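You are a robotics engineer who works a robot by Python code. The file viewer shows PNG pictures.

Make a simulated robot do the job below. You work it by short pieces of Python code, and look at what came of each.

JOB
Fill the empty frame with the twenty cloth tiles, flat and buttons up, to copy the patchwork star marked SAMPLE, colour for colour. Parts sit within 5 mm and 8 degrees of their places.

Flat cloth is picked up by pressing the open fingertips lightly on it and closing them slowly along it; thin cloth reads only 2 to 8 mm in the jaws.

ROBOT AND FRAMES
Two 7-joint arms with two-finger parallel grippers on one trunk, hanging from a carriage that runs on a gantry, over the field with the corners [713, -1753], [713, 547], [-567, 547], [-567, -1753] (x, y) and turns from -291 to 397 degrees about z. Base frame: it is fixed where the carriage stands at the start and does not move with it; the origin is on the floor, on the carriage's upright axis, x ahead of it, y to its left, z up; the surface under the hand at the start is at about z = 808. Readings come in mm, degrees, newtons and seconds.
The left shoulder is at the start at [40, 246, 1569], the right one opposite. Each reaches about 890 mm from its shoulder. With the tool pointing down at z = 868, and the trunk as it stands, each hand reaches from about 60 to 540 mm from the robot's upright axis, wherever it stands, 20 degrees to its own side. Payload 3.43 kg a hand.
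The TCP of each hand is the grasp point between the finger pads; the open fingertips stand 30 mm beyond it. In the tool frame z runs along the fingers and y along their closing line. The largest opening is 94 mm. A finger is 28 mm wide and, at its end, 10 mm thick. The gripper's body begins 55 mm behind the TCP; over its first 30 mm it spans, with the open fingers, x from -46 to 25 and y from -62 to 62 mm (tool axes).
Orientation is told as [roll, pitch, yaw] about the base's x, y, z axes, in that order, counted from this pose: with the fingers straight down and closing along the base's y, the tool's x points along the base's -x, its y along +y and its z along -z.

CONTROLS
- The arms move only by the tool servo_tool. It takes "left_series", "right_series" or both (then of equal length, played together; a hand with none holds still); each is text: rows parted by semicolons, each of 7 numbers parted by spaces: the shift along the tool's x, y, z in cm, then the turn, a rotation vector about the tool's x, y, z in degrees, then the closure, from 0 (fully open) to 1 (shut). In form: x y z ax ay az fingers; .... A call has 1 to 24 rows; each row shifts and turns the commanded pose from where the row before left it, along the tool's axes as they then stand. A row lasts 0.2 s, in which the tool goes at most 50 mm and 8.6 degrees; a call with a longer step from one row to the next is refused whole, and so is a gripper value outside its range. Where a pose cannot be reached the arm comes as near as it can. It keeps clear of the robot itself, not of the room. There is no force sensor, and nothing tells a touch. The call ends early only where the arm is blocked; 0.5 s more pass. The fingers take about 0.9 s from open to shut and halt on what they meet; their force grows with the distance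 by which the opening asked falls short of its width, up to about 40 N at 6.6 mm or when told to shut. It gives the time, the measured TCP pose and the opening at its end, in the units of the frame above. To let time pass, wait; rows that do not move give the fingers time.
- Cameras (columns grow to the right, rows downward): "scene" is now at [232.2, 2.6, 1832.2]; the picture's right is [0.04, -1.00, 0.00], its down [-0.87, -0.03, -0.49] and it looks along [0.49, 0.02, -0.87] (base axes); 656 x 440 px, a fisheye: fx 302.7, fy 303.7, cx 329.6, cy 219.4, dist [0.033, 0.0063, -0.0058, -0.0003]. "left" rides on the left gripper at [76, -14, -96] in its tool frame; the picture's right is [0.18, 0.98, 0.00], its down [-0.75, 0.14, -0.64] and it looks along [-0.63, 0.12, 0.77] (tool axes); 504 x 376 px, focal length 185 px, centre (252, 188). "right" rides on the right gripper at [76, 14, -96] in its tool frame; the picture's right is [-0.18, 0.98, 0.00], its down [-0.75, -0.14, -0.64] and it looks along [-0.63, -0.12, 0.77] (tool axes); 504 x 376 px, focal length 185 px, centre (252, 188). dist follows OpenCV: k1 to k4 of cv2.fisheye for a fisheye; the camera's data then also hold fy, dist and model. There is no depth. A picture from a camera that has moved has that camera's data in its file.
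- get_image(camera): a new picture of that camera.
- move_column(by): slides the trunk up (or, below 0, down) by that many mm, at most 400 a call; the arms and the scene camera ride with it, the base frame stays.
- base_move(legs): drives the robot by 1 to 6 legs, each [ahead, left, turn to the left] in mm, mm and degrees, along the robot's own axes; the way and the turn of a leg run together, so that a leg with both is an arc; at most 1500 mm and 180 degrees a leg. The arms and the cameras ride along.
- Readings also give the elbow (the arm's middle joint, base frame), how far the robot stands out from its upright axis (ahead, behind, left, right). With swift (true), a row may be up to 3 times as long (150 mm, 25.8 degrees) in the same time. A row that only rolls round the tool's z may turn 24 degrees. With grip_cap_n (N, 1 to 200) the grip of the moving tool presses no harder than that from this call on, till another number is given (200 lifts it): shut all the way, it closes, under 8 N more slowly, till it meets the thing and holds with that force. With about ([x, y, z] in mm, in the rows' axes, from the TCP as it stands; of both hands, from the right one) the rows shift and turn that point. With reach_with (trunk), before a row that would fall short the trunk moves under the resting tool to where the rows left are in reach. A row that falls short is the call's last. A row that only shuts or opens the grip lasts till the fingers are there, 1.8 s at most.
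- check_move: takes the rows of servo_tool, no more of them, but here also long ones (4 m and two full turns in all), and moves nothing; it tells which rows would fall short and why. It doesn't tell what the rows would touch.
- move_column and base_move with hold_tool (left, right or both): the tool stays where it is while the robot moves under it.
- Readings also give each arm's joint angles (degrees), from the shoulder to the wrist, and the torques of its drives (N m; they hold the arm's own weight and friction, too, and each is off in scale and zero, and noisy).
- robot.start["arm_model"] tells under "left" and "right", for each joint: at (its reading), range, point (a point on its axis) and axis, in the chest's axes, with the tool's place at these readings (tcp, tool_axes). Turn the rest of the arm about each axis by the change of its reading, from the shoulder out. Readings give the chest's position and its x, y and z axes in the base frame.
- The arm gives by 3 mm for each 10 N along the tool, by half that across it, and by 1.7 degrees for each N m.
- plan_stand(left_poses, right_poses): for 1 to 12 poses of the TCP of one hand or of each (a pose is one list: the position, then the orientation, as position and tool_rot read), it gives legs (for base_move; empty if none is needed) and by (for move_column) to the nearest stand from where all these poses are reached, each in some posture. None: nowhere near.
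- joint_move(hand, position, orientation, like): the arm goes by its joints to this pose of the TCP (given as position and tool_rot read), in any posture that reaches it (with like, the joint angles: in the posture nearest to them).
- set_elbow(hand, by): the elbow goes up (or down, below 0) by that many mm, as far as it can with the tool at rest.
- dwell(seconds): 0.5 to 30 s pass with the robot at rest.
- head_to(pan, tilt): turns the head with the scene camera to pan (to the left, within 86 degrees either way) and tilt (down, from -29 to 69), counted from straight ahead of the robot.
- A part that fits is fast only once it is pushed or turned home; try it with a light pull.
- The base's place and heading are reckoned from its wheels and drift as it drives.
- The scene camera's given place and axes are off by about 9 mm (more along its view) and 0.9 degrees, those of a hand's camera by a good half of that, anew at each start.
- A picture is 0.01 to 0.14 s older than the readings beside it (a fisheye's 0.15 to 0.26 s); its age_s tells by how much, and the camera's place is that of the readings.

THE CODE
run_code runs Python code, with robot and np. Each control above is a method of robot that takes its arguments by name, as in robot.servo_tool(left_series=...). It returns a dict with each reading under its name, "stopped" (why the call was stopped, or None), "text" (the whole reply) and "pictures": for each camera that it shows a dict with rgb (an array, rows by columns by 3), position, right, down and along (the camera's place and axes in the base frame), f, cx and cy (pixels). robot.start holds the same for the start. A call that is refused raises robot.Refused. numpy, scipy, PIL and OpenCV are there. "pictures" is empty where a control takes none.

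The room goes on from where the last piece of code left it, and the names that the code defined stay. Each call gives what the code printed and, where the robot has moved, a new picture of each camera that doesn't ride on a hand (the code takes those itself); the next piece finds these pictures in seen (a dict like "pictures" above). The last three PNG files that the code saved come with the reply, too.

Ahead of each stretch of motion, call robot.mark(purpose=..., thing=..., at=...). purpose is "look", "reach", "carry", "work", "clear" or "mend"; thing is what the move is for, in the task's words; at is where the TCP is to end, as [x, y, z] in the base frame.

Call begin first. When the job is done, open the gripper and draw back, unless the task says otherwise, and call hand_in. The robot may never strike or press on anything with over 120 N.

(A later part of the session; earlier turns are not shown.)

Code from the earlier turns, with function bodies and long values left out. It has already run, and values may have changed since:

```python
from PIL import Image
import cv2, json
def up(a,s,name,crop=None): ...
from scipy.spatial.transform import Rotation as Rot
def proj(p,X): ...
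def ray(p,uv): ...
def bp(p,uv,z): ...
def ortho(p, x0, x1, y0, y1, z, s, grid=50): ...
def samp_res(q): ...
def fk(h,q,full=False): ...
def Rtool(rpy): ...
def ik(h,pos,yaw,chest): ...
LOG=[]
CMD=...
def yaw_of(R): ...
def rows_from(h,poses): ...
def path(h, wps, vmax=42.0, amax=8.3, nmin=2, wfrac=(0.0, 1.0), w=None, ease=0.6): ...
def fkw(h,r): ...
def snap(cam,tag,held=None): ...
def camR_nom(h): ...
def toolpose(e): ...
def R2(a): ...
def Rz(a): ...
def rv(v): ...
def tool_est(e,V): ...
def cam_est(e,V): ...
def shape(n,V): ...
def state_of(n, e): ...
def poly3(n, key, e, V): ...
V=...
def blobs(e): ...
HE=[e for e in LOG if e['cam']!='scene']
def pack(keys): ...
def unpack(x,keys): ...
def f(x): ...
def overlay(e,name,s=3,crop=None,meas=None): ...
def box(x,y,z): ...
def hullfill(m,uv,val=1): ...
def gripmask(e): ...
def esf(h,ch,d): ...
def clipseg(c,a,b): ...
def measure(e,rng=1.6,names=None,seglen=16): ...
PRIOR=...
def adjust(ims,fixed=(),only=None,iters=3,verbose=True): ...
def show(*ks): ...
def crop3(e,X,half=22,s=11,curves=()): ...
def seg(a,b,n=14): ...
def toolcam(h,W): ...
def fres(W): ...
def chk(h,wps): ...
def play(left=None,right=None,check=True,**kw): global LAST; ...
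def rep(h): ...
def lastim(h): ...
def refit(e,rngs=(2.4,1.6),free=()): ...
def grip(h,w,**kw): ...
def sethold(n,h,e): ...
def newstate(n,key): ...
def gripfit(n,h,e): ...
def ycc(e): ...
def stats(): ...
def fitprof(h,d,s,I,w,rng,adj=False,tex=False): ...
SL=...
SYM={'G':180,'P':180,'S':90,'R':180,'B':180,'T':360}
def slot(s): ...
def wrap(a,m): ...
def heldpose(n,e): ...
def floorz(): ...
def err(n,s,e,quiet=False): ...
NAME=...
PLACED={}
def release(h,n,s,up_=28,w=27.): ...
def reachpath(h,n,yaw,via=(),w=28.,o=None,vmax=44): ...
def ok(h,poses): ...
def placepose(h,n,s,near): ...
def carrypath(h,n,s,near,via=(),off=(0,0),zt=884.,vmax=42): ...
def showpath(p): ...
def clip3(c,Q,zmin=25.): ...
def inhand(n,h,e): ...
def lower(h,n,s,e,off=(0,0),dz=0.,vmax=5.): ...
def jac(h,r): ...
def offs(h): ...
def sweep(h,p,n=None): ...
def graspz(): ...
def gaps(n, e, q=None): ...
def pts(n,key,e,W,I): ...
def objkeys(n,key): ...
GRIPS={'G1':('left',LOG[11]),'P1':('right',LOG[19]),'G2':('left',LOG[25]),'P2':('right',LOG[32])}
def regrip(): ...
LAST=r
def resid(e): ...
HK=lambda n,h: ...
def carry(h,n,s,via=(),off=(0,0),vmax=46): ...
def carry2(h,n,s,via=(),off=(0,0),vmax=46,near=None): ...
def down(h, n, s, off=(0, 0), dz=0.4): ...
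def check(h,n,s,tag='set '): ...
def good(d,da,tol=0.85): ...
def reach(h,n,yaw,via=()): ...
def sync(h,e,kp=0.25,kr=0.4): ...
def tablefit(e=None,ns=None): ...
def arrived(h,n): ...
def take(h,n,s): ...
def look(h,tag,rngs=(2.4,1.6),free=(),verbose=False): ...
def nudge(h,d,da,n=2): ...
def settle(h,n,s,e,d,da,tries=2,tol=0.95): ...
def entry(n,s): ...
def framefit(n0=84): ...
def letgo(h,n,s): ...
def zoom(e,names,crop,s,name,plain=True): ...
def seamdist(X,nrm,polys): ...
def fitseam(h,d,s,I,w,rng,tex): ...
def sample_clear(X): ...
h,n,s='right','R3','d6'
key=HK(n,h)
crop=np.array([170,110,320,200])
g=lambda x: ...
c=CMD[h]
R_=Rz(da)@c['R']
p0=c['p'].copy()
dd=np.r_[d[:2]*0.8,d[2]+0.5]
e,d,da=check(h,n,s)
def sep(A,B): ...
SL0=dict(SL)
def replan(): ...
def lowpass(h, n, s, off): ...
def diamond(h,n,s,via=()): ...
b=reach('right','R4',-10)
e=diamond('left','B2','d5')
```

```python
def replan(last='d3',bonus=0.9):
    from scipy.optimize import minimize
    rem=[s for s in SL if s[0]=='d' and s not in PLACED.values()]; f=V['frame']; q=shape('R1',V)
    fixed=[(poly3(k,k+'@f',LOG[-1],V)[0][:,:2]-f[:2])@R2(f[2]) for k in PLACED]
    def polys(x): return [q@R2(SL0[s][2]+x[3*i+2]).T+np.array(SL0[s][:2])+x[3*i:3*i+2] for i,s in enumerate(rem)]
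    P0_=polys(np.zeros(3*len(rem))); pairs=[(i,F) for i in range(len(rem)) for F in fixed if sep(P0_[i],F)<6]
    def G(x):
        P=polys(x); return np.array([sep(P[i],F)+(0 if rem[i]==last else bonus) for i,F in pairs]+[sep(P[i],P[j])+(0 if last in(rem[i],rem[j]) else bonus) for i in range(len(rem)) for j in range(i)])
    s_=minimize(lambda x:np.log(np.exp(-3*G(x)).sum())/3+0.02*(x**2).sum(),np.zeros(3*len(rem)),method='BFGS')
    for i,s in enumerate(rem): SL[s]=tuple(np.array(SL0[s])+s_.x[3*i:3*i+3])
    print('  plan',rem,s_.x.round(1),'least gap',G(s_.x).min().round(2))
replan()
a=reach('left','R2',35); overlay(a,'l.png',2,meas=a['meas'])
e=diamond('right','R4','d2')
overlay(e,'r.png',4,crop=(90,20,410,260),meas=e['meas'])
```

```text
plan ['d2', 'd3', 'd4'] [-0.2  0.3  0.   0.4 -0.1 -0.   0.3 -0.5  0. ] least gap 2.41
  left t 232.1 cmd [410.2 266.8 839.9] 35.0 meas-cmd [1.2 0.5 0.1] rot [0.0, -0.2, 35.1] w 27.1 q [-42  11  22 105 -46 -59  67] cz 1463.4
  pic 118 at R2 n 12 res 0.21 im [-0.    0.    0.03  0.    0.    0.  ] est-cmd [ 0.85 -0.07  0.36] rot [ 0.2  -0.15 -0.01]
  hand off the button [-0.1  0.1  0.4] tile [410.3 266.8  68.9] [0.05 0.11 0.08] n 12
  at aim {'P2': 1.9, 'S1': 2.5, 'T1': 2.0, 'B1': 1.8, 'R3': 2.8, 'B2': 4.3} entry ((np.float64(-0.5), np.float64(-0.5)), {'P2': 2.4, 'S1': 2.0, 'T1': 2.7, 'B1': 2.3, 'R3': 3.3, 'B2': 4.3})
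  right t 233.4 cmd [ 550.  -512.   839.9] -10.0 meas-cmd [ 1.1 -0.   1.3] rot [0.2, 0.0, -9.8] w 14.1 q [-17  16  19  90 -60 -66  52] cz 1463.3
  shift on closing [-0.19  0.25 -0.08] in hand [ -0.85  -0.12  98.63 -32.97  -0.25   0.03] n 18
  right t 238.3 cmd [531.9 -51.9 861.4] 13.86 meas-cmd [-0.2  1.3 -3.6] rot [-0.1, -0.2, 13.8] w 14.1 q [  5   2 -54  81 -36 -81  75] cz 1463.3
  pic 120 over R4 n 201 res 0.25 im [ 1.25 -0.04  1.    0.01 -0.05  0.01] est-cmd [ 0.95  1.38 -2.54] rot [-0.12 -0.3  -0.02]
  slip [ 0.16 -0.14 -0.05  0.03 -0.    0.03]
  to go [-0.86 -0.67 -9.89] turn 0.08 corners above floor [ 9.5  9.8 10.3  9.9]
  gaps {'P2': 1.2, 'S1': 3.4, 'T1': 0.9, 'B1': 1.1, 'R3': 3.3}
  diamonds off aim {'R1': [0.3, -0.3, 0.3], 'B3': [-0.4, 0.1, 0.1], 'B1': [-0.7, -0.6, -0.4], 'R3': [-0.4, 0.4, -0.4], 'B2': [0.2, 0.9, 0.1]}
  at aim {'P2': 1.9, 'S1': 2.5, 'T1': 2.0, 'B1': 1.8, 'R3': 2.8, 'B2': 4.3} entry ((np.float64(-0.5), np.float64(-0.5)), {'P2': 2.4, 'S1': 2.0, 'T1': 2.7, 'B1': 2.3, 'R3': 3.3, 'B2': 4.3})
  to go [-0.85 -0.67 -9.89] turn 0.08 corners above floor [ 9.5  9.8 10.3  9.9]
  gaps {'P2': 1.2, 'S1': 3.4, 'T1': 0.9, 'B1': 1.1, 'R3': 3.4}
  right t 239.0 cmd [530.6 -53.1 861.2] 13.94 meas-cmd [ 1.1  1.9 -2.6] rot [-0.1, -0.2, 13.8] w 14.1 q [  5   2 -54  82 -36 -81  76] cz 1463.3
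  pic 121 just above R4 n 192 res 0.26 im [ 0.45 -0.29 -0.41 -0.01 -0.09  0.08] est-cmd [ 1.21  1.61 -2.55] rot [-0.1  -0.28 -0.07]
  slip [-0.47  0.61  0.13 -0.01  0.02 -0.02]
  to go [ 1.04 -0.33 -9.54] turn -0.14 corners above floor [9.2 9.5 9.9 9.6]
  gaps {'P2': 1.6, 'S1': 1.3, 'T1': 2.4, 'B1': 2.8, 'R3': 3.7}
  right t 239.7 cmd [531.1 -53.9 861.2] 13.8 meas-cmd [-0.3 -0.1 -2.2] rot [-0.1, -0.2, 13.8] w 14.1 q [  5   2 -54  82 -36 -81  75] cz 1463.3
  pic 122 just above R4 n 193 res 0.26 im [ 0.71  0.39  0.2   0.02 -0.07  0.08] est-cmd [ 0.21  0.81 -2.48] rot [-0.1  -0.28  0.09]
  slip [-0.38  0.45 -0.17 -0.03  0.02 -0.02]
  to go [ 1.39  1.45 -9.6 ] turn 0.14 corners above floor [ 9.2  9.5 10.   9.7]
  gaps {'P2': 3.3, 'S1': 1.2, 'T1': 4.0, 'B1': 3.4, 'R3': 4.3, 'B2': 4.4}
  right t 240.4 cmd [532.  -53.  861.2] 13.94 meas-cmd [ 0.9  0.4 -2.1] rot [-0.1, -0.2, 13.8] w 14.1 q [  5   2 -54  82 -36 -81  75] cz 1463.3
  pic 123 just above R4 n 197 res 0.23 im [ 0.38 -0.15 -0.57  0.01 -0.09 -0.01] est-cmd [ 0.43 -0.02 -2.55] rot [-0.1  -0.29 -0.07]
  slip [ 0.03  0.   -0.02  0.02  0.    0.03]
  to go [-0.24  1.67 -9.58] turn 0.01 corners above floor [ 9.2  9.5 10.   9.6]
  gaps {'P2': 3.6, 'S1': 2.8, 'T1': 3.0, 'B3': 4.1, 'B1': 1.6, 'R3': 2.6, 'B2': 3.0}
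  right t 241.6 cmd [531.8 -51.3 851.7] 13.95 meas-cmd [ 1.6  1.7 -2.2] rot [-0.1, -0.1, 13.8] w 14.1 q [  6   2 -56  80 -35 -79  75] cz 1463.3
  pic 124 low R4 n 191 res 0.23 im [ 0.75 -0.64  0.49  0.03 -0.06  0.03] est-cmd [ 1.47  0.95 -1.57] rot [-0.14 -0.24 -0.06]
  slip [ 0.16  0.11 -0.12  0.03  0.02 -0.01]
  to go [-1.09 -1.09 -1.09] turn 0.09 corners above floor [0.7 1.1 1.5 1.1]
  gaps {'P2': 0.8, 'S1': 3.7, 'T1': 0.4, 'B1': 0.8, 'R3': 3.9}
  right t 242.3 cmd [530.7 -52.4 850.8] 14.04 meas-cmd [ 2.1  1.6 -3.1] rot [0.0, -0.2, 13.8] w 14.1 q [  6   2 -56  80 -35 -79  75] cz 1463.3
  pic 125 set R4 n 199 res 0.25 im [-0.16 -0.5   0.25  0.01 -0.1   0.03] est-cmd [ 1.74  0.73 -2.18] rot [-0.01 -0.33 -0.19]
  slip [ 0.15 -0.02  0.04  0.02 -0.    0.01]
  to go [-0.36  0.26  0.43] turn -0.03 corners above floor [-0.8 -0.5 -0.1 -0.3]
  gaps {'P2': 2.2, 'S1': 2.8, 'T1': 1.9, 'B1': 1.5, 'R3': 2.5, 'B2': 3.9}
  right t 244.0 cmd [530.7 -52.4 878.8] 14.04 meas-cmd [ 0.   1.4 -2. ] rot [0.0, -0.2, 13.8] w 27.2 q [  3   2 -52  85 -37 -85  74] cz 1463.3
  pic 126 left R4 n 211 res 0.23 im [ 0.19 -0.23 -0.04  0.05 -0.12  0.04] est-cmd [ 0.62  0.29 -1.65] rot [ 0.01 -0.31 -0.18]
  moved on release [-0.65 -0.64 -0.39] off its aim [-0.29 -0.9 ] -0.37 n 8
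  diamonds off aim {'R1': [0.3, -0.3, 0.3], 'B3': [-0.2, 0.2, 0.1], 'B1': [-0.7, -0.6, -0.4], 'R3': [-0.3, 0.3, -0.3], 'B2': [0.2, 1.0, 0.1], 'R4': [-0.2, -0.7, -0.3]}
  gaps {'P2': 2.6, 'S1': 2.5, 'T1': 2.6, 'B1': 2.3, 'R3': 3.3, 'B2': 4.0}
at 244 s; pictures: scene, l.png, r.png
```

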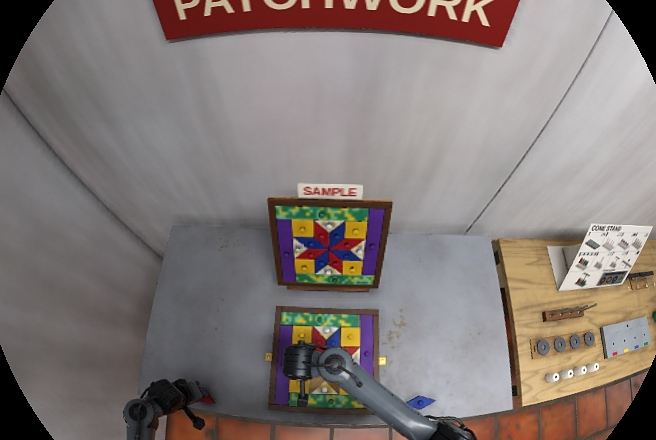

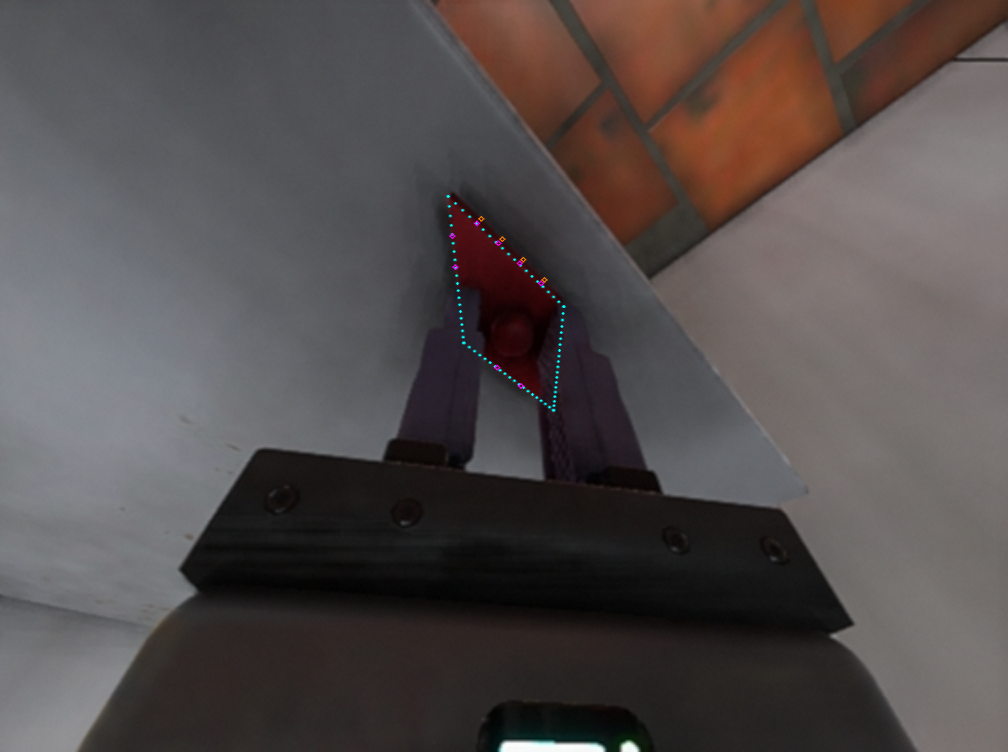

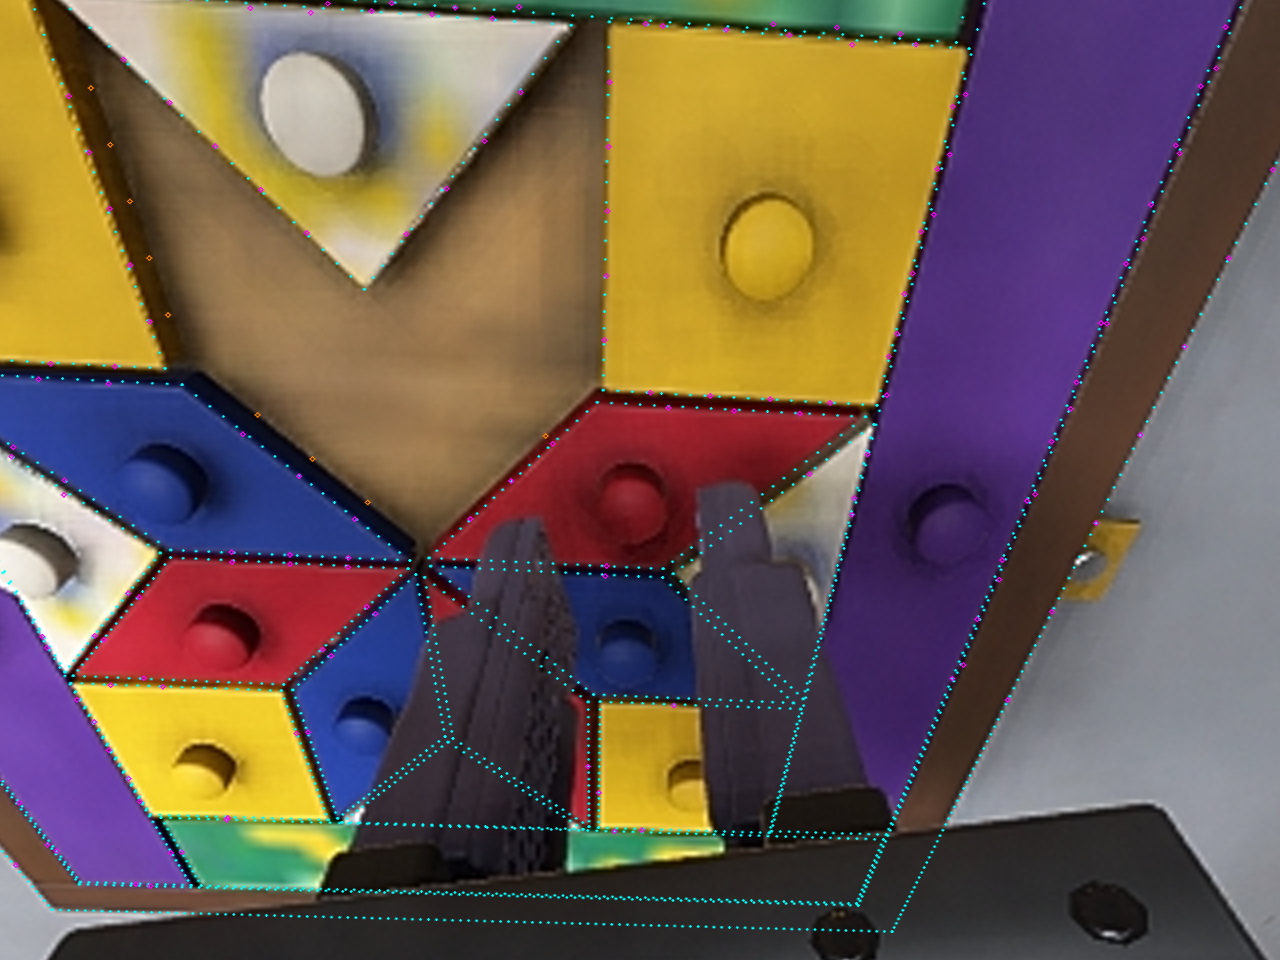

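```python
def check(h,n,s,tag='set '):
    key=HK(n,h); V[key]=PRIOR[key][0].copy(); e=look(h,tag+n); d,da=err(n,s,e); print('  gaps',gaps(n,e)); return e,d,da
def lowpass(h,n,s,off):
    e=lastim(h); off=np.array(off,float); key=HK(n,h); PRIOR[key]=((V[key]+PRIOR[key][0])/2,PRIOR[key][1]); V[key]=PRIOR[key][0].copy()
    for i in range(3):
        d,da=err(n,s,e,True); g_=min(gaps(n,e).values()); c=CMD[h]; p0=c['p'].copy(); hgt=-d[2]; lat=d[:2]+off
        if (g_>=1.6 and hgt<13.5) or (g_>=1.1 and hgt<10.5): break
        assert i<2,g_
        dz=min(0,9.5-hgt); R_=Rz(da)@c['R']
        play(**{h:[(p0+np.r_[lat*0.8*k,dz*k2],R_,0.) for k,k2 in((.7,.4),(1,.8),(1,1))]},check=False)
        e,d,da=check(h,n,s,'just above ')
    R_=Rz(da)@c['R']; zs=np.linspace(hgt,0.1,int(np.ceil(hgt/2.4))+1)[1:]; rows=[]
    for z in zs:
        k=np.clip((6.-z)/5.,0,1); rows.append((p0+np.r_[lat*0.6*(1-k)+0.85*d[:2]*k,z-hgt],R_,0.))
    play(**{h:rows},check=False)
    return check(h,n,s,'low ')
replan()
print(chk('right',[[470,-230,884,-10],[423,-383,875,-35],[423,-383,840,-35],[423,-383,875,-35],[460,-230,884,-3],[502,-82,880,29],[502,-82,848,29]])['text'][:200])
b=reach('right','B4',-35); overlay(b,'r.png',2,meas=b['meas'])
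e=diamond('left','R2','d4')
overlay(e,'l.png',4,crop=(90,20,410,260),meas=e['meas'])
```

```text
plan ['d3', 'd4'] [ 0.3 -0.6 -0.3  0.  -0.8  0. ] least gap 2.28
every row is in reach
  right t 247.2 cmd [ 423.1 -382.8  839.9] -35.0 meas-cmd [ 0.4  0.2 -0.1] rot [-0.1, 0.0, -34.8] w 27.2 q [-39  27  -9 110 -32 -62  88] cz 1463.4
  pic 127 at B4 n 20 res 0.28 im [-0.   -0.16  0.15 -0.01  0.01 -0.02] est-cmd [-0.22 -0.58  0.12] rot [-0.05  0.14  0.11]
  hand off the button [ 0.2 -0.9  0.5] tile [ 423.1 -382.8   93.7] [0.04 0.09 0.05] n 11
  at aim {'G2': 2.3, 'S4': 2.1, 'T4': 1.5, 'R1': 2.9, 'B2': 1.5} entry ((np.float64(0.0), np.float64(0.0)), {'G2': 2.3, 'S4': 2.1, 'T4': 1.5, 'R1': 2.9, 'B2': 1.5})
  left t 248.6 cmd [410.2 266.8 839.9] 35.0 meas-cmd [1.  0.5 0.1] rot [-0.1, -0.2, 35.1] w 13.8 q [-42  11  22 105 -46 -58  67] cz 1463.4
  shift on closing [ 0.57 -0.55  0.08] in hand [  0.03  -0.19  33.99 -32.21   0.01   0.17] n 14
  left t 253.0 cmd [ 502.  -124.6  860.7] -11.5 meas-cmd [ 0.6 -1.7 -0.7] rot [0.2, -0.1, -11.6] w 13.8 q [ -4  10 -52  93 -22 -82  63] cz 1463.4
  pic 129 over R2 n 216 res 0.31 im [-0.67  0.39 -0.17 -0.01 -0.02  0.04] est-cmd [-0.11 -0.72 -1.39] rot [ 0.16 -0.13 -0.07]
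  slip [-0.54 -0.1   0.1  -0.03  0.   -0.01]
  to go [  0.58   0.6  -10.98] turn -0.03 corners above floor [11.  11.1 10.9 10.9]
  gaps {'G2': 1.7, 'S4': 1.5, 'T4': 1.5, 'R1': 3.5, 'B2': 1.4}
  diamonds off aim {'R1': [0.3, -0.3, 0.3], 'B3': [-0.2, 0.2, 0.1], 'B1': [-0.7, -0.6, -0.4], 'R3': [-0.3, 0.3, -0.3], 'B2': [0.2, 1.1, 0.1], 'R4': [-0.2, -1.0, -0.2]}
  at aim {'G2': 2.3, 'S4': 2.1, 'T4': 1.5, 'R1': 2.9, 'B2': 1.4} entry ((np.float64(0.0), np.float64(0.0)), {'G2': 2.3, 'S4': 2.1, 'T4': 1.5, 'R1': 2.9, 'B2': 1.4})
  to go [  0.59   0.61 -10.97] turn -0.03 corners above floor [11.  11.  10.9 10.9]
  gaps {'G2': 1.7, 'S4': 1.5, 'T4': 1.5, 'R1': 3.5, 'B2': 1.4}
  left t 253.8 cmd [ 502.3 -124.1  859.2] -11.49 meas-cmd [-0.5  0.1 -0.4] rot [0.2, 0.0, -11.6] w 13.8 q [ -4  10 -52  93 -22 -82  63] cz 1463.4
  pic 130 just above R2 n 207 res 0.28 im [-0.51 -0.09 -0.65 -0.05 -0.05 -0.01] est-cmd [ 0.06  0.05 -1.01] rot [ 0.17 -0.11 -0.05]
  to go [-0.09 -0.67 -9.88] turn -0.02 corners above floor [ 9.9 10.   9.9  9.8]
  gaps {'G2': 2.4, 'S4': 2.8, 'T4': 1.1, 'R1': 3.1, 'B3': 4.4, 'B1': 4.2, 'R3': 4.4, 'B2': 1.8, 'R4': 3.9}
  left t 255.0 cmd [ 502.2 -124.7  849.4] -11.5 meas-cmd [ 0.1 -0.8 -0.1] rot [0.2, -0.1, -11.5] w 13.8 q [ -3  10 -53  91 -21 -81  63] cz 1463.4
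  pic 131 low R2 n 195 res 0.31 im [-0.18  0.27  0.17  0.01 -0.03 -0.04] est-cmd [ 0.24 -0.24  0.06] rot [ 0.19 -0.12 -0.05]
  to go [-0.21  0.18 -1.18] turn 0.0 corners above floor [1.2 1.3 1.1 1.1]
  gaps {'G2': 2.5, 'S4': 1.9, 'T4': 1.8, 'R1': 3.1, 'R3': 4.3, 'B2': 1.1}
  left t 256.6 cmd [ 502.2 -124.7  877.4] -11.5 meas-cmd [-0.7 -0.6 -0.2] rot [0.1, -0.1, -11.5] w 27.1 q [ -6  10 -50  97 -22 -85  62] cz 1463.4
  pic 132 left R2 n 214 res 0.22 im [-0.29  0.04  0.19 -0.03 -0.03 -0.02] est-cmd [-1.06 -0.7  -0.38] rot [ 0.09 -0.18 -0.01]
  moved on release [ 0.75  0.08 -0.01] off its aim [ 0.97 -0.09] -0.01 n 8
  diamonds off aim {'R1': [0.3, -0.3, 0.3], 'B3': [-0.2, 0.3, 0.1], 'B1': [-0.7, -0.7, -0.3], 'R3': [-0.3, 0.3, -0.3], 'B2': [0.2, 1.1, 0.0], 'R4': [-0.1, -1.2, -0.1], 'R2': [0.7, -0.2, -0.1]}
  gaps {'G2': 2.9, 'S4': 1.9, 'T4': 2.1, 'R1': 3.2, 'R3': 3.8, 'B2': 0.8}
at 257 s; pictures: scene, r.png, l.png
```

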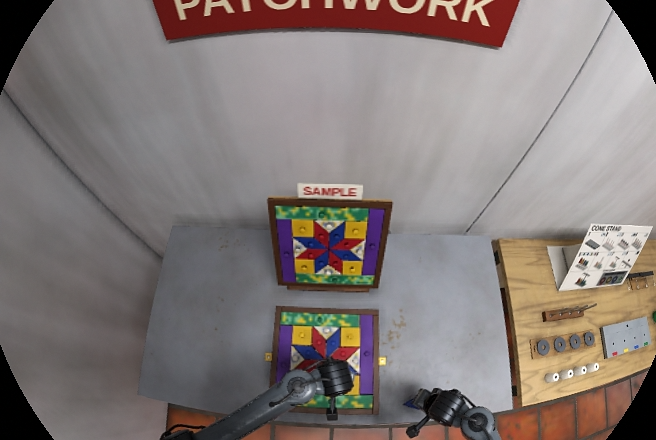

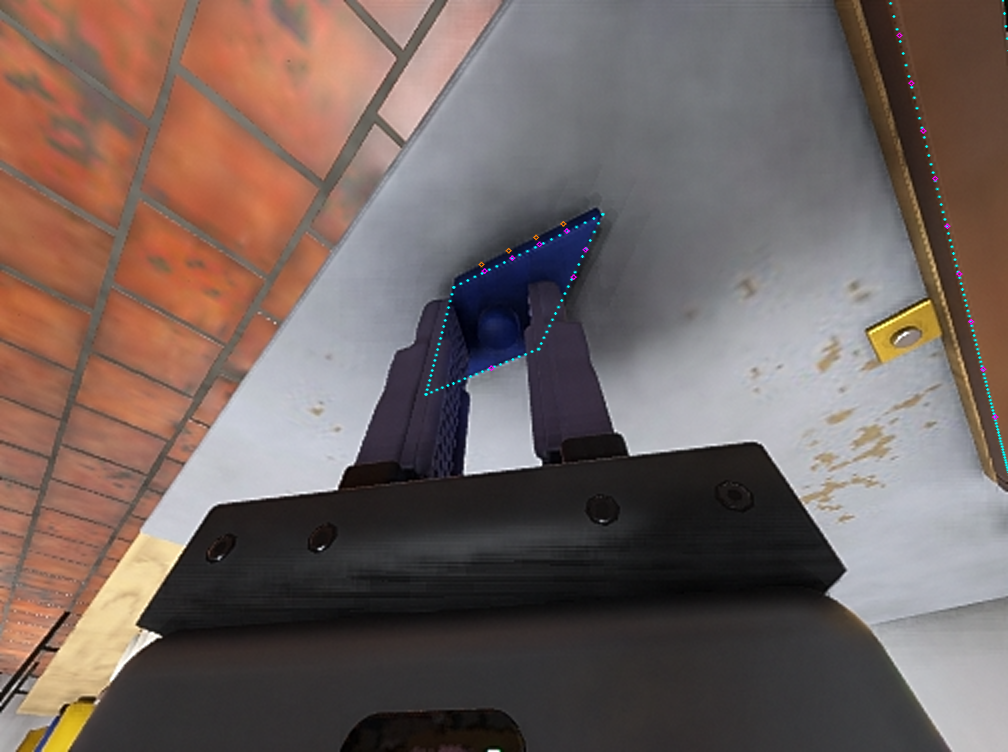

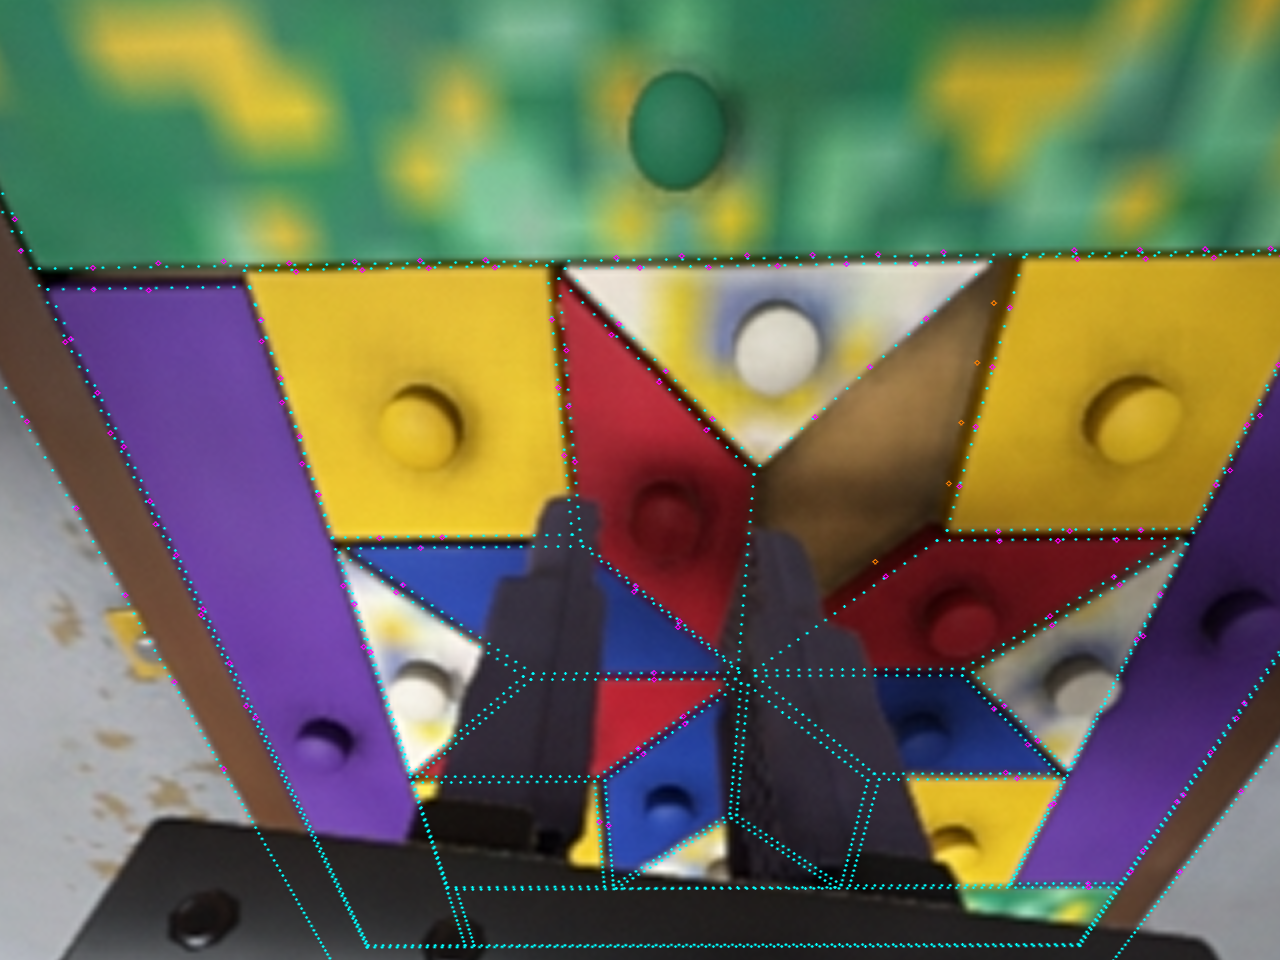

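```python
robot.mark(purpose='clear',thing=NAME['R'],at=[470,230,985])
play(left=path('left',[[495,-60,925,-4],[470,230,985,15]],w=94.,wfrac=(0.3,1.),vmax=46))
a=look('left','rest'); framefit(); replan()
h,n,s='right','B4','d3'
off=entry(n,s); take(h,n,s); GRIPS[n]=(h,lastim(h)); key=HK(n,h)
e=carry2(h,n,s,off=off,near=29); framefit(); replan(); off=entry(n,s); d,da=err(n,s,e); print('  gaps',gaps(n,e))
overlay(e,'r.png',4,crop=(90,20,410,260),meas=e['meas']); overlay(a,'l.png',3,meas=a['meas'])
```

```text
left t 260.5 cmd [470. 230. 985.] 15.0 meas-cmd [ 1.6 -1.3 -2.6] rot [-0.3, 0.2, 14.8] w 94.2 q [-36 -10  17 132  24 -95 -28] cz 1463.3
  pic 133 rest n 82 res 0.21 im [ 0.07  0.71  0.35 -0.01 -0.09 -0.05] est-cmd [ 0.53 -0.67 -1.67] rot [-0.38  0.01 -0.24]
  diamonds off aim {'R1': [0.3, -0.3, 0.3], 'B3': [-0.2, 0.3, 0.1], 'B1': [-0.7, -0.7, -0.3], 'R3': [-0.3, 0.3, -0.3], 'B2': [0.2, 1.1, 0.0], 'R4': [-0.1, -1.2, -0.1], 'R2': [0.7, -0.2, -0.1]}
  plan ['d3'] [ 0.3 -0.8 -0.1] least gap 2.19
  at aim {'G2': 2.5, 'S1': 3.6, 'T4': 2.3, 'B3': 3.1, 'B1': 3.9, 'R3': 4.3, 'B2': 3.1, 'R4': 2.2, 'R2': 2.8} entry ((np.float64(0.0), np.float64(0.0)), {'G2': 2.5, 'S1': 3.6, 'T4': 2.3, 'B3': 3.1, 'B1': 3.9, 'R3': 4.3, 'B2': 3.1, 'R4': 2.2, 'R2': 2.8})
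  right t 262.2 cmd [ 423.1 -382.8  839.9] -35.0 meas-cmd [ 0.3 -0.2  0.3] rot [0.0, 0.0, -34.8] w 14.1 q [-39  27  -9 110 -32 -62  88] cz 1463.3
  shift on closing [-0.48 -0.61  0.01] in hand [ -0.35   0.08 128.56 -32.32   0.06  -0.11] n 13
  right t 266.3 cmd [502.6 -82.6 860.8] 28.74 meas-cmd [ 1.   1.9 -1.5] rot [-0.1, 0.3, 28.7] w 14.1 q [  2   7 -54  88 -43 -81  67] cz 1464.1
  pic 135 over B4 n 213 res 0.29 im [ 0.59  0.12 -0.1  -0.02 -0.1  -0.09] est-cmd [ 1.47  1.64 -1.92] rot [-0.25  0.09 -0.08]
  slip [ 0.06 -0.09  0.15  0.   -0.01 -0.  ]
  to go [ -1.51  -1.43 -10.48] turn -0.06 corners above floor [10.4 10.5 10.5 10.4]
  gaps {'G2': 4.0, 'S1': 2.1, 'T4': 4.4, 'R1': 4.3, 'B3': 3.1, 'B1': 1.8, 'B2': 3.9, 'R4': 0.0, 'R2': 4.3}
  diamonds off aim {'R1': [0.3, -0.3, 0.3], 'B3': [-0.2, 0.3, 0.1], 'B1': [-0.7, -0.7, -0.3], 'R3': [-0.3, 0.3, -0.4], 'B2': [0.2, 1.1, 0.0], 'R4': [-0.1, -1.2, -0.1], 'R2': [0.8, -0.1, -0.2]}
  plan ['d3'] [ 0.3 -0.8 -0.2] least gap 2.18
  at aim {'G2': 2.5, 'S1': 3.5, 'T4': 2.3, 'B3': 3.1, 'B1': 3.9, 'R3': 4.3, 'B2': 3.1, 'R4': 2.2, 'R2': 2.7} entry ((np.float64(0.0), np.float64(0.0)), {'G2': 2.5, 'S1': 3.5, 'T4': 2.3, 'B3': 3.1, 'B1': 3.9, 'R3': 4.3, 'B2': 3.1, 'R4': 2.2, 'R2': 2.7})
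  to go [ -1.52  -1.42 -10.47] turn -0.07 corners above floor [10.4 10.5 10.5 10.4]
  gaps {'G2': 4.0, 'S1': 2.1, 'T4': 4.4, 'R1': 4.3, 'B3': 3.1, 'B1': 1.7, 'B2': 3.9, 'R4': 0.0, 'R2': 4.2}
at 266 s; pictures: scene, r.png, l.png
```

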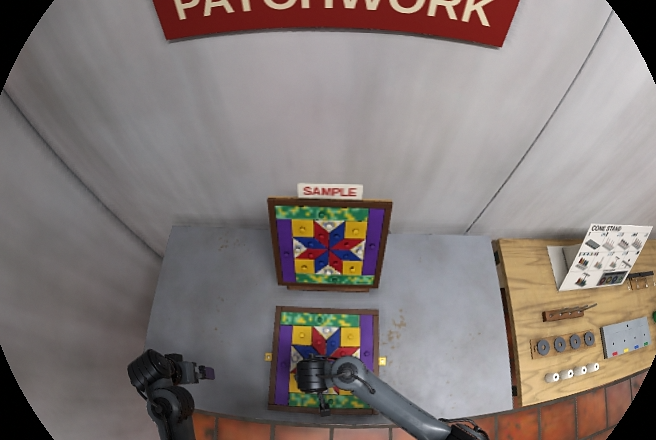

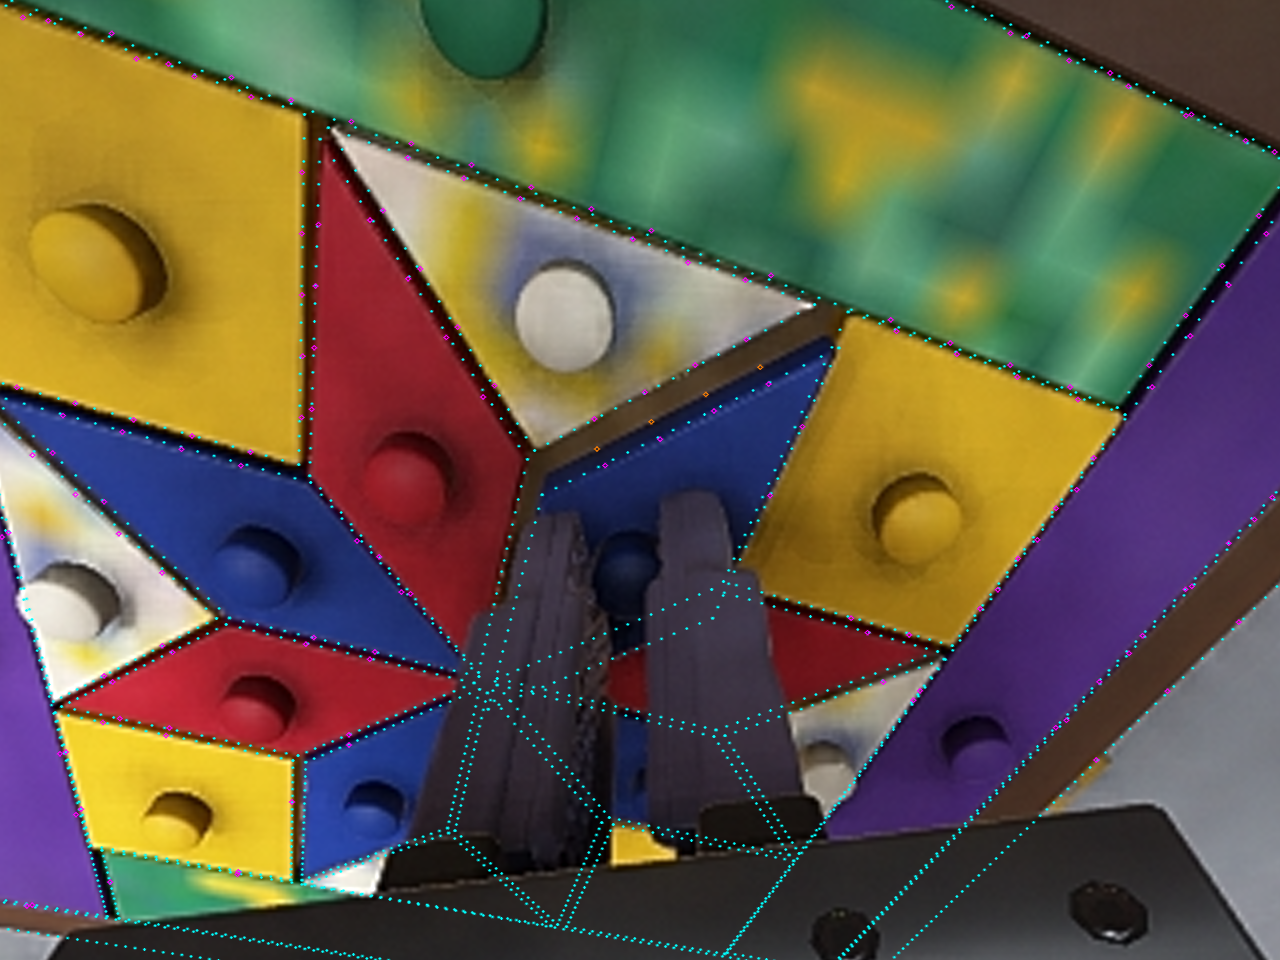

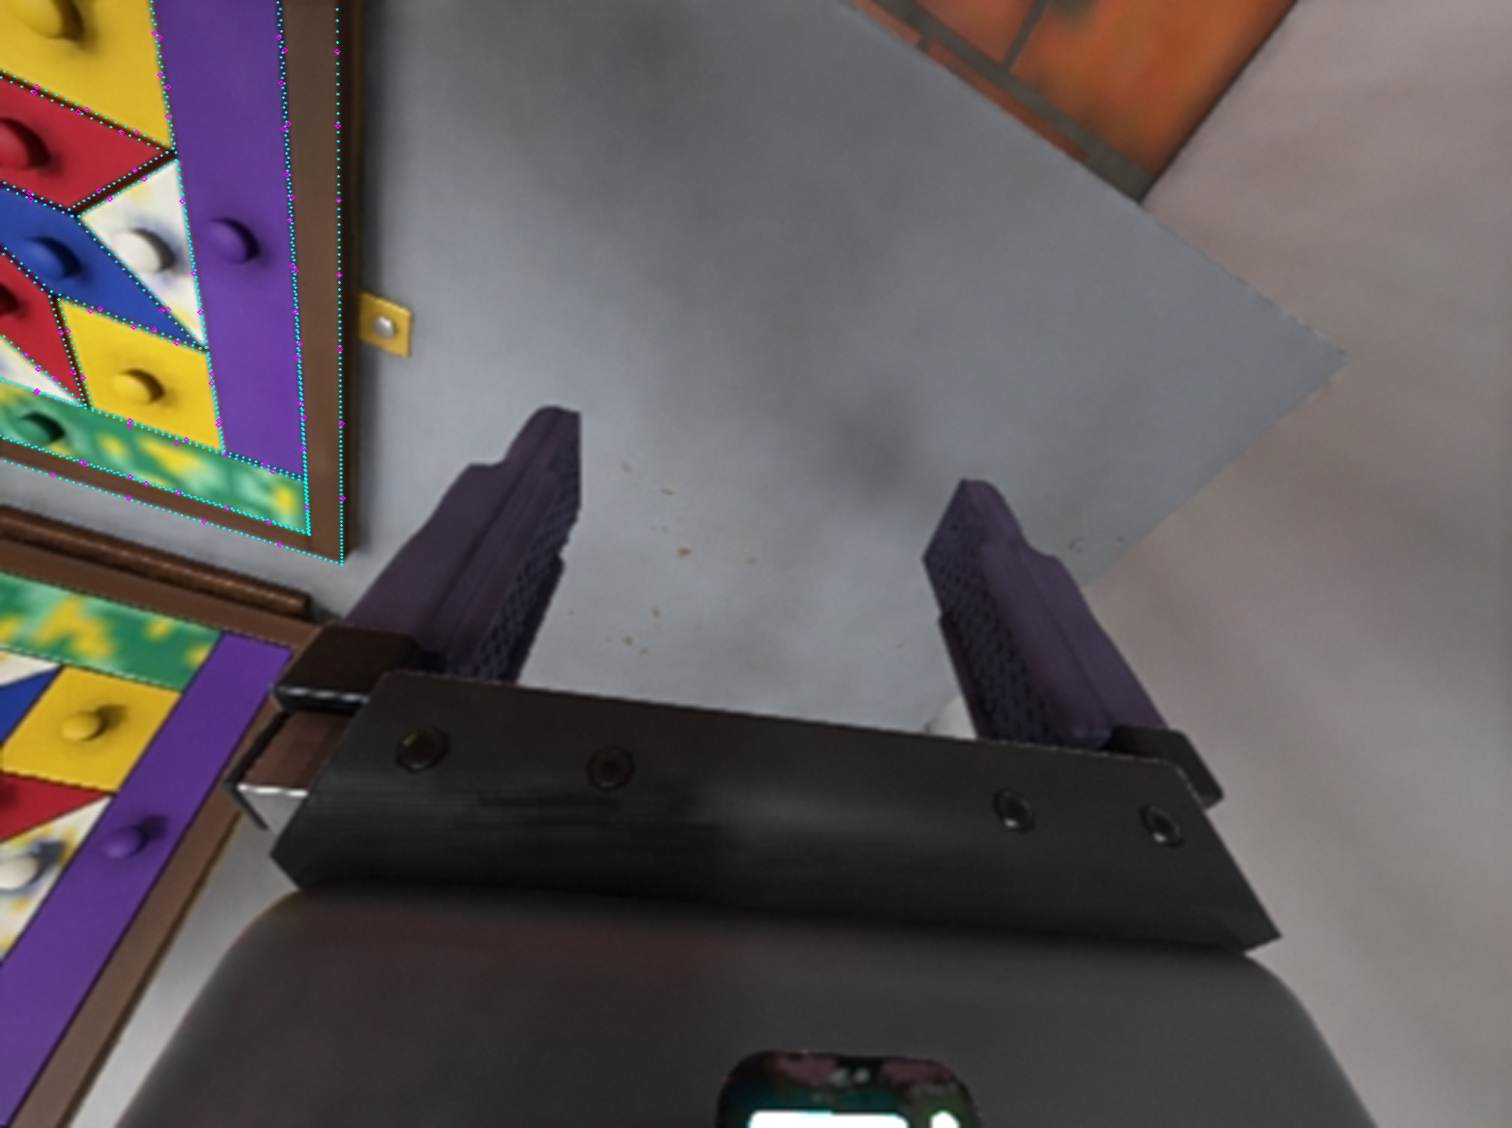

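```python
e,d,da=lowpass(h,n,s,off)
e=settle(h,n,s,e,d,da,tol=1.2)
overlay(e,'r.png',4,crop=(90,20,410,260),meas=e['meas'])
```

```text
right t 267.1 cmd [501.5 -83.7 859.8] 28.74 meas-cmd [ 0.6  1.1 -1.5] rot [-0.1, 0.3, 28.7] w 14.1 q [  2   8 -54  88 -42 -81  67] cz 1464.1
  pic 136 just above B4 n 206 res 0.21 im [ 0.76  0.25  0.21  0.02 -0.12 -0.07] est-cmd [ 0.76  1.52 -1.15] rot [-0.21  0.09 -0.07]
  to go [  0.41  -0.19 -10.28] turn -0.01 corners above floor [10.3 10.3 10.3 10.2]
  gaps {'G2': 2.1, 'S1': 3.3, 'T4': 2.2, 'B3': 3.2, 'B1': 4.0, 'B2': 3.5, 'R4': 2.3, 'R2': 2.9}
  right t 268.4 cmd [501.8 -83.9 849.6] 28.73 meas-cmd [ 0.6 -0.8 -0.9] rot [0.0, 0.3, 28.7] w 14.1 q [  3   8 -56  86 -41 -79  67] cz 1464.1
  pic 137 low B4 n 189 res 0.25 im [ 0.9   0.3  -0.15 -0.03 -0.12 -0.02] est-cmd [ 0.35 -0.14 -1.02] rot [-0.2   0.11 -0.05]
  to go [ 0.49  1.63 -0.23] turn -0.02 corners above floor [0.2 0.3 0.2 0.2]
  gaps {'G2': 2.0, 'T4': 0.9, 'B2': 2.3, 'R4': 3.6, 'R2': 1.1}
  right t 269.2 cmd [502.3 -82.3 849.6] 28.71 meas-cmd [ 1.4  0.1 -0.5] rot [0.0, 0.3, 28.9] w 14.1 q [  3   8 -56  86 -41 -79  67] cz 1464.2
  pic 138 set B4 n 195 res 0.31 im [ 0.38  0.34 -0.47 -0.04 -0.16 -0.07] est-cmd [ 0.97  0.22 -1.16] rot [-0.15  0.06  0.01]
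  to go [-0.65 -0.4  -0.06] turn -0.06 corners above floor [0.  0.1 0.1 0. ]
  gaps {'G2': 3.1, 'S1': 3.1, 'T4': 3.1, 'R1': 4.2, 'B3': 2.3, 'B1': 3.1, 'R3': 3.7, 'B2': 2.9, 'R4': 1.4, 'R2': 3.2}
  right t 270.8 cmd [502.3 -82.3 877.6] 28.71 meas-cmd [ 2.3  1.3 -1.6] rot [0.1, 0.3, 28.9] w 27.1 q [ -1   6 -51  91 -44 -85  66] cz 1464.1
  pic 139 left B4 n 209 res 0.25 im [-0.21  0.04 -0.63  0.07 -0.12 -0.11] est-cmd [ 0.79  1.04 -1.84] rot [ 0.02  0.08 -0.01]
  moved on release [0.35 0.36 0.14] off its aim [1.   0.76] 0.2 n 7
  diamonds off aim {'R1': [0.3, -0.3, 0.3], 'B3': [-0.2, 0.3, 0.1], 'B1': [-0.7, -0.7, -0.3], 'R3': [-0.3, 0.4, -0.4], 'B2': [0.2, 1.0, 0.0], 'R4': [-0.1, -1.2, -0.1], 'R2': [0.9, -0.0, -0.1], 'B4': [0.9, 0.7, 0.1]}
  gaps {'G2': 3.4, 'S1': 2.8, 'T4': 3.5, 'R1': 4.2, 'B3': 2.4, 'B1': 2.7, 'R3': 3.9, 'B2': 3.2, 'R4': 1.0, 'R2': 3.5}
at 271 s; pictures: scene, r.png
```

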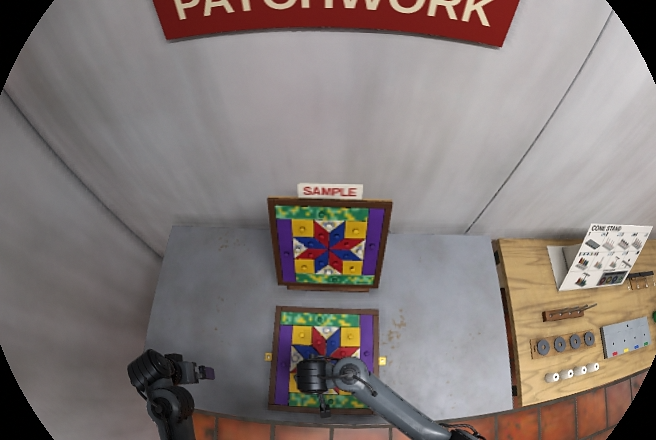

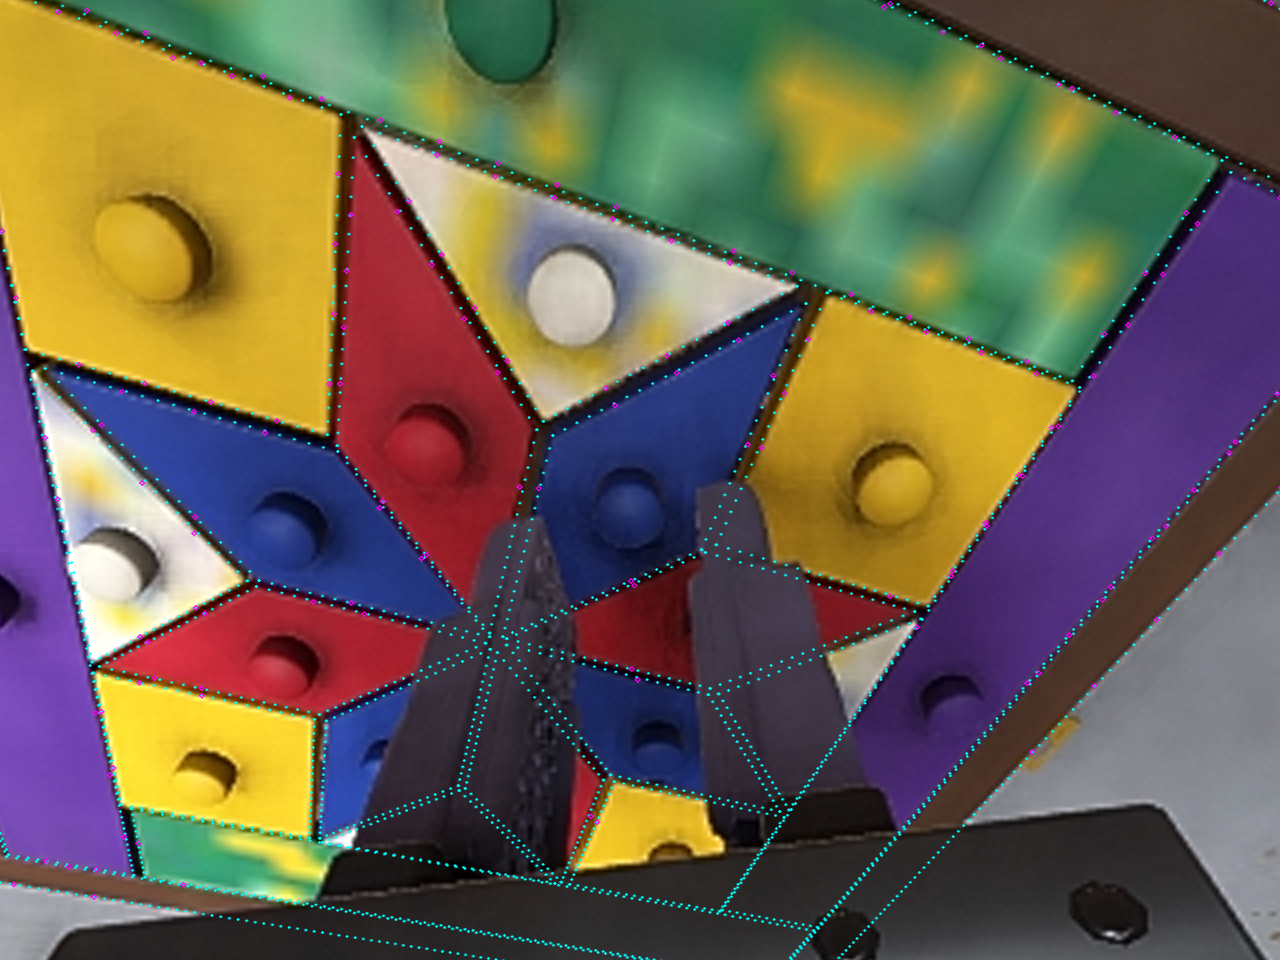

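```python
for y in(20,5,-10):
    p=path('right',[[497,-135,925,26],[470,-365,990,y]],w=94.,wfrac=(0.3,1.),vmax=46); t=ok('right',p); print(y,t[:90])
    if t=='every row is in reach': break
robot.mark(purpose='clear',thing=NAME['B'],at=[470,-365,990])
play(right=p)
b=look('right','rest'); a=look('left','rest'); sc=snap('scene','final')
# fresh fit of all tiles from the last pictures only
last=[x for x in HE if x['idx']>=132 and x['tag'].split()[0] in('left','rest')]
for k in PLACED: PRIOR[k+'@f']=(V[k+'@f'].copy(),[.8,.8,.8])
for it in range(2):
    for x in last: x['meas']=measure(x,1.8)
    adjust(last,only=lambda k:'@f' in k or k.startswith('im'),iters=2)
A=58*(1+np.sqrt(.5)); NOM={'gF':(A+20,20),'gN':(-A-20,-20),'pR':(20,-A-20),'pL':(-20,A+20),'sFL':(A-29,A-29),'sFR':(A-29,29-A),'sNL':(29-A,A-29),'sNR':(29-A,29-A)}
tr0=A-58*np.sqrt(.5)/3; NOM.update({'tF':(tr0,0),'tL':(0,tr0),'tN':(-tr0,0),'tR':(0,-tr0)})
for k in range(8): a_=np.radians(22.5+45*k); NOM['d%d'%k]=(53.585*np.cos(a_),53.585*np.sin(a_))
f=V['frame']
for k,s in PLACED.items():
    loc=(V[k+'@f'][:2]-f[:2])@R2(f[2]); rs=[abs(m['res']/m['pxmm']) for x in last for m in x['meas'] if m['n']==k]
    print(k,s,'off %.1f mm'%np.linalg.norm(loc-NOM[s]),'%.1f deg'%wrap(V[k+'@f'][2]-f[2]-SL0[s][2],SYM[k[0]]),'least gap',min(gaps(k,b).values()),'edge points',len(rs),'median misfit %.2f'%np.median(rs))
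up(b['pic']['rgb'],3,'r.png')
ps_=sc['pic']; q=np.array([848.,-103,955]); Rs=Rot.from_euler('y',-64,degrees=True).as_matrix(); g_=np.linspace(180,-180,720)
def rect(c,R):
    uv=proj(ps_,c+g_[:,None,None]*R[:,0]+g_[None,:,None]*R[:,1]).astype(np.float32); return cv2.remap(ps_['rgb'],uv[...,0],uv[...,1],cv2.INTER_CUBIC)
Image.fromarray(np.hstack([rect(q,Rs),rect(np.array([556.,-100,816]),np.eye(3))])).save('a.png')
```

```text
20 every row is in reach
  right t 274.1 cmd [ 470. -365.  990.] 20.0 meas-cmd [ 2.3 -4.1 -0.2] rot [0.0, 0.1, 19.9] w 94.1 q [-41  -8   8 135 -14 -94 -17] cz 1464.5
  pic 140 rest n 104 res 0.24 im [-0.15  0.23  0.3   0.09 -0.03 -0.04] est-cmd [ 1.27 -3.32  0.37] rot [ 0.04  0.08 -0.15]
  pic 141 rest n 84 res 0.2 im [-0.19  0.52 -0.18  0.07 -0.02 -0.07] est-cmd [ 0.49  0.7  -1.7 ] rot [-0.16  0.07 -0.27]
n 698 median |res| px 0.187 last step 0.064
n 706 median |res| px 0.215 last step 0.031
G1 gF off 1.9 mm 0.0 deg least gap 0.1 edge points 24 median misfit 0.55
P1 pR off 1.6 mm -0.0 deg least gap 0.4 edge points 54 median misfit 0.38
G2 gN off 1.2 mm -0.0 deg least gap 0.4 edge points 98 median misfit 0.25
P2 pL off 1.2 mm 0.0 deg least gap 0.5 edge points 83 median misfit 0.35
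S2 sFL off 2.2 mm -0.1 deg least gap 0.7 edge points 21 median misfit 0.09
S3 sFR off 2.3 mm -0.0 deg least gap 0.9 edge points 6 median misfit 0.08
S1 sNL off 2.5 mm -0.2 deg least gap 0.7 edge points 51 median misfit 0.10
S4 sNR off 2.5 mm 0.1 deg least gap 0.8 edge points 39 median misfit 0.10
T1 tL off 1.8 mm 0.0 deg least gap 0.7 edge points 20 median misfit 0.07
T4 tN off 1.8 mm 0.1 deg least gap 1.3 edge points 28 median misfit 0.18
T2 tF off 2.0 mm 0.1 deg least gap 0.9 edge points 4 median misfit 0.13
T3 tR off 1.9 mm -0.3 deg least gap 0.6 edge points 10 median misfit 0.10
R1 d0 off 1.1 mm 0.3 deg least gap 1.8 edge points 8 median misfit 0.41
B3 d7 off 1.3 mm 0.2 deg least gap 1.8 edge points 3 median misfit 0.08
B1 d1 off 0.1 mm 0.4 deg least gap 1.9 edge points 13 median misfit 0.32
R3 d6 off 1.0 mm -0.6 deg least gap 2.0 edge points 9 median misfit 0.15
B2 d5 off 0.7 mm -0.4 deg least gap 1.0 edge points 14 median misfit 0.41
R4 d2 off 1.1 mm -0.3 deg least gap 0.8 edge points 26 median misfit 0.27
R2 d4 off 1.6 mm -0.1 deg least gap 1.0 edge points 24 median misfit 0.31
B4 d3 off 0.3 mm 0.0 deg least gap 0.8 edge points 12 median misfit 0.43
at 274 s; pictures: scene, r.png, a.png
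```

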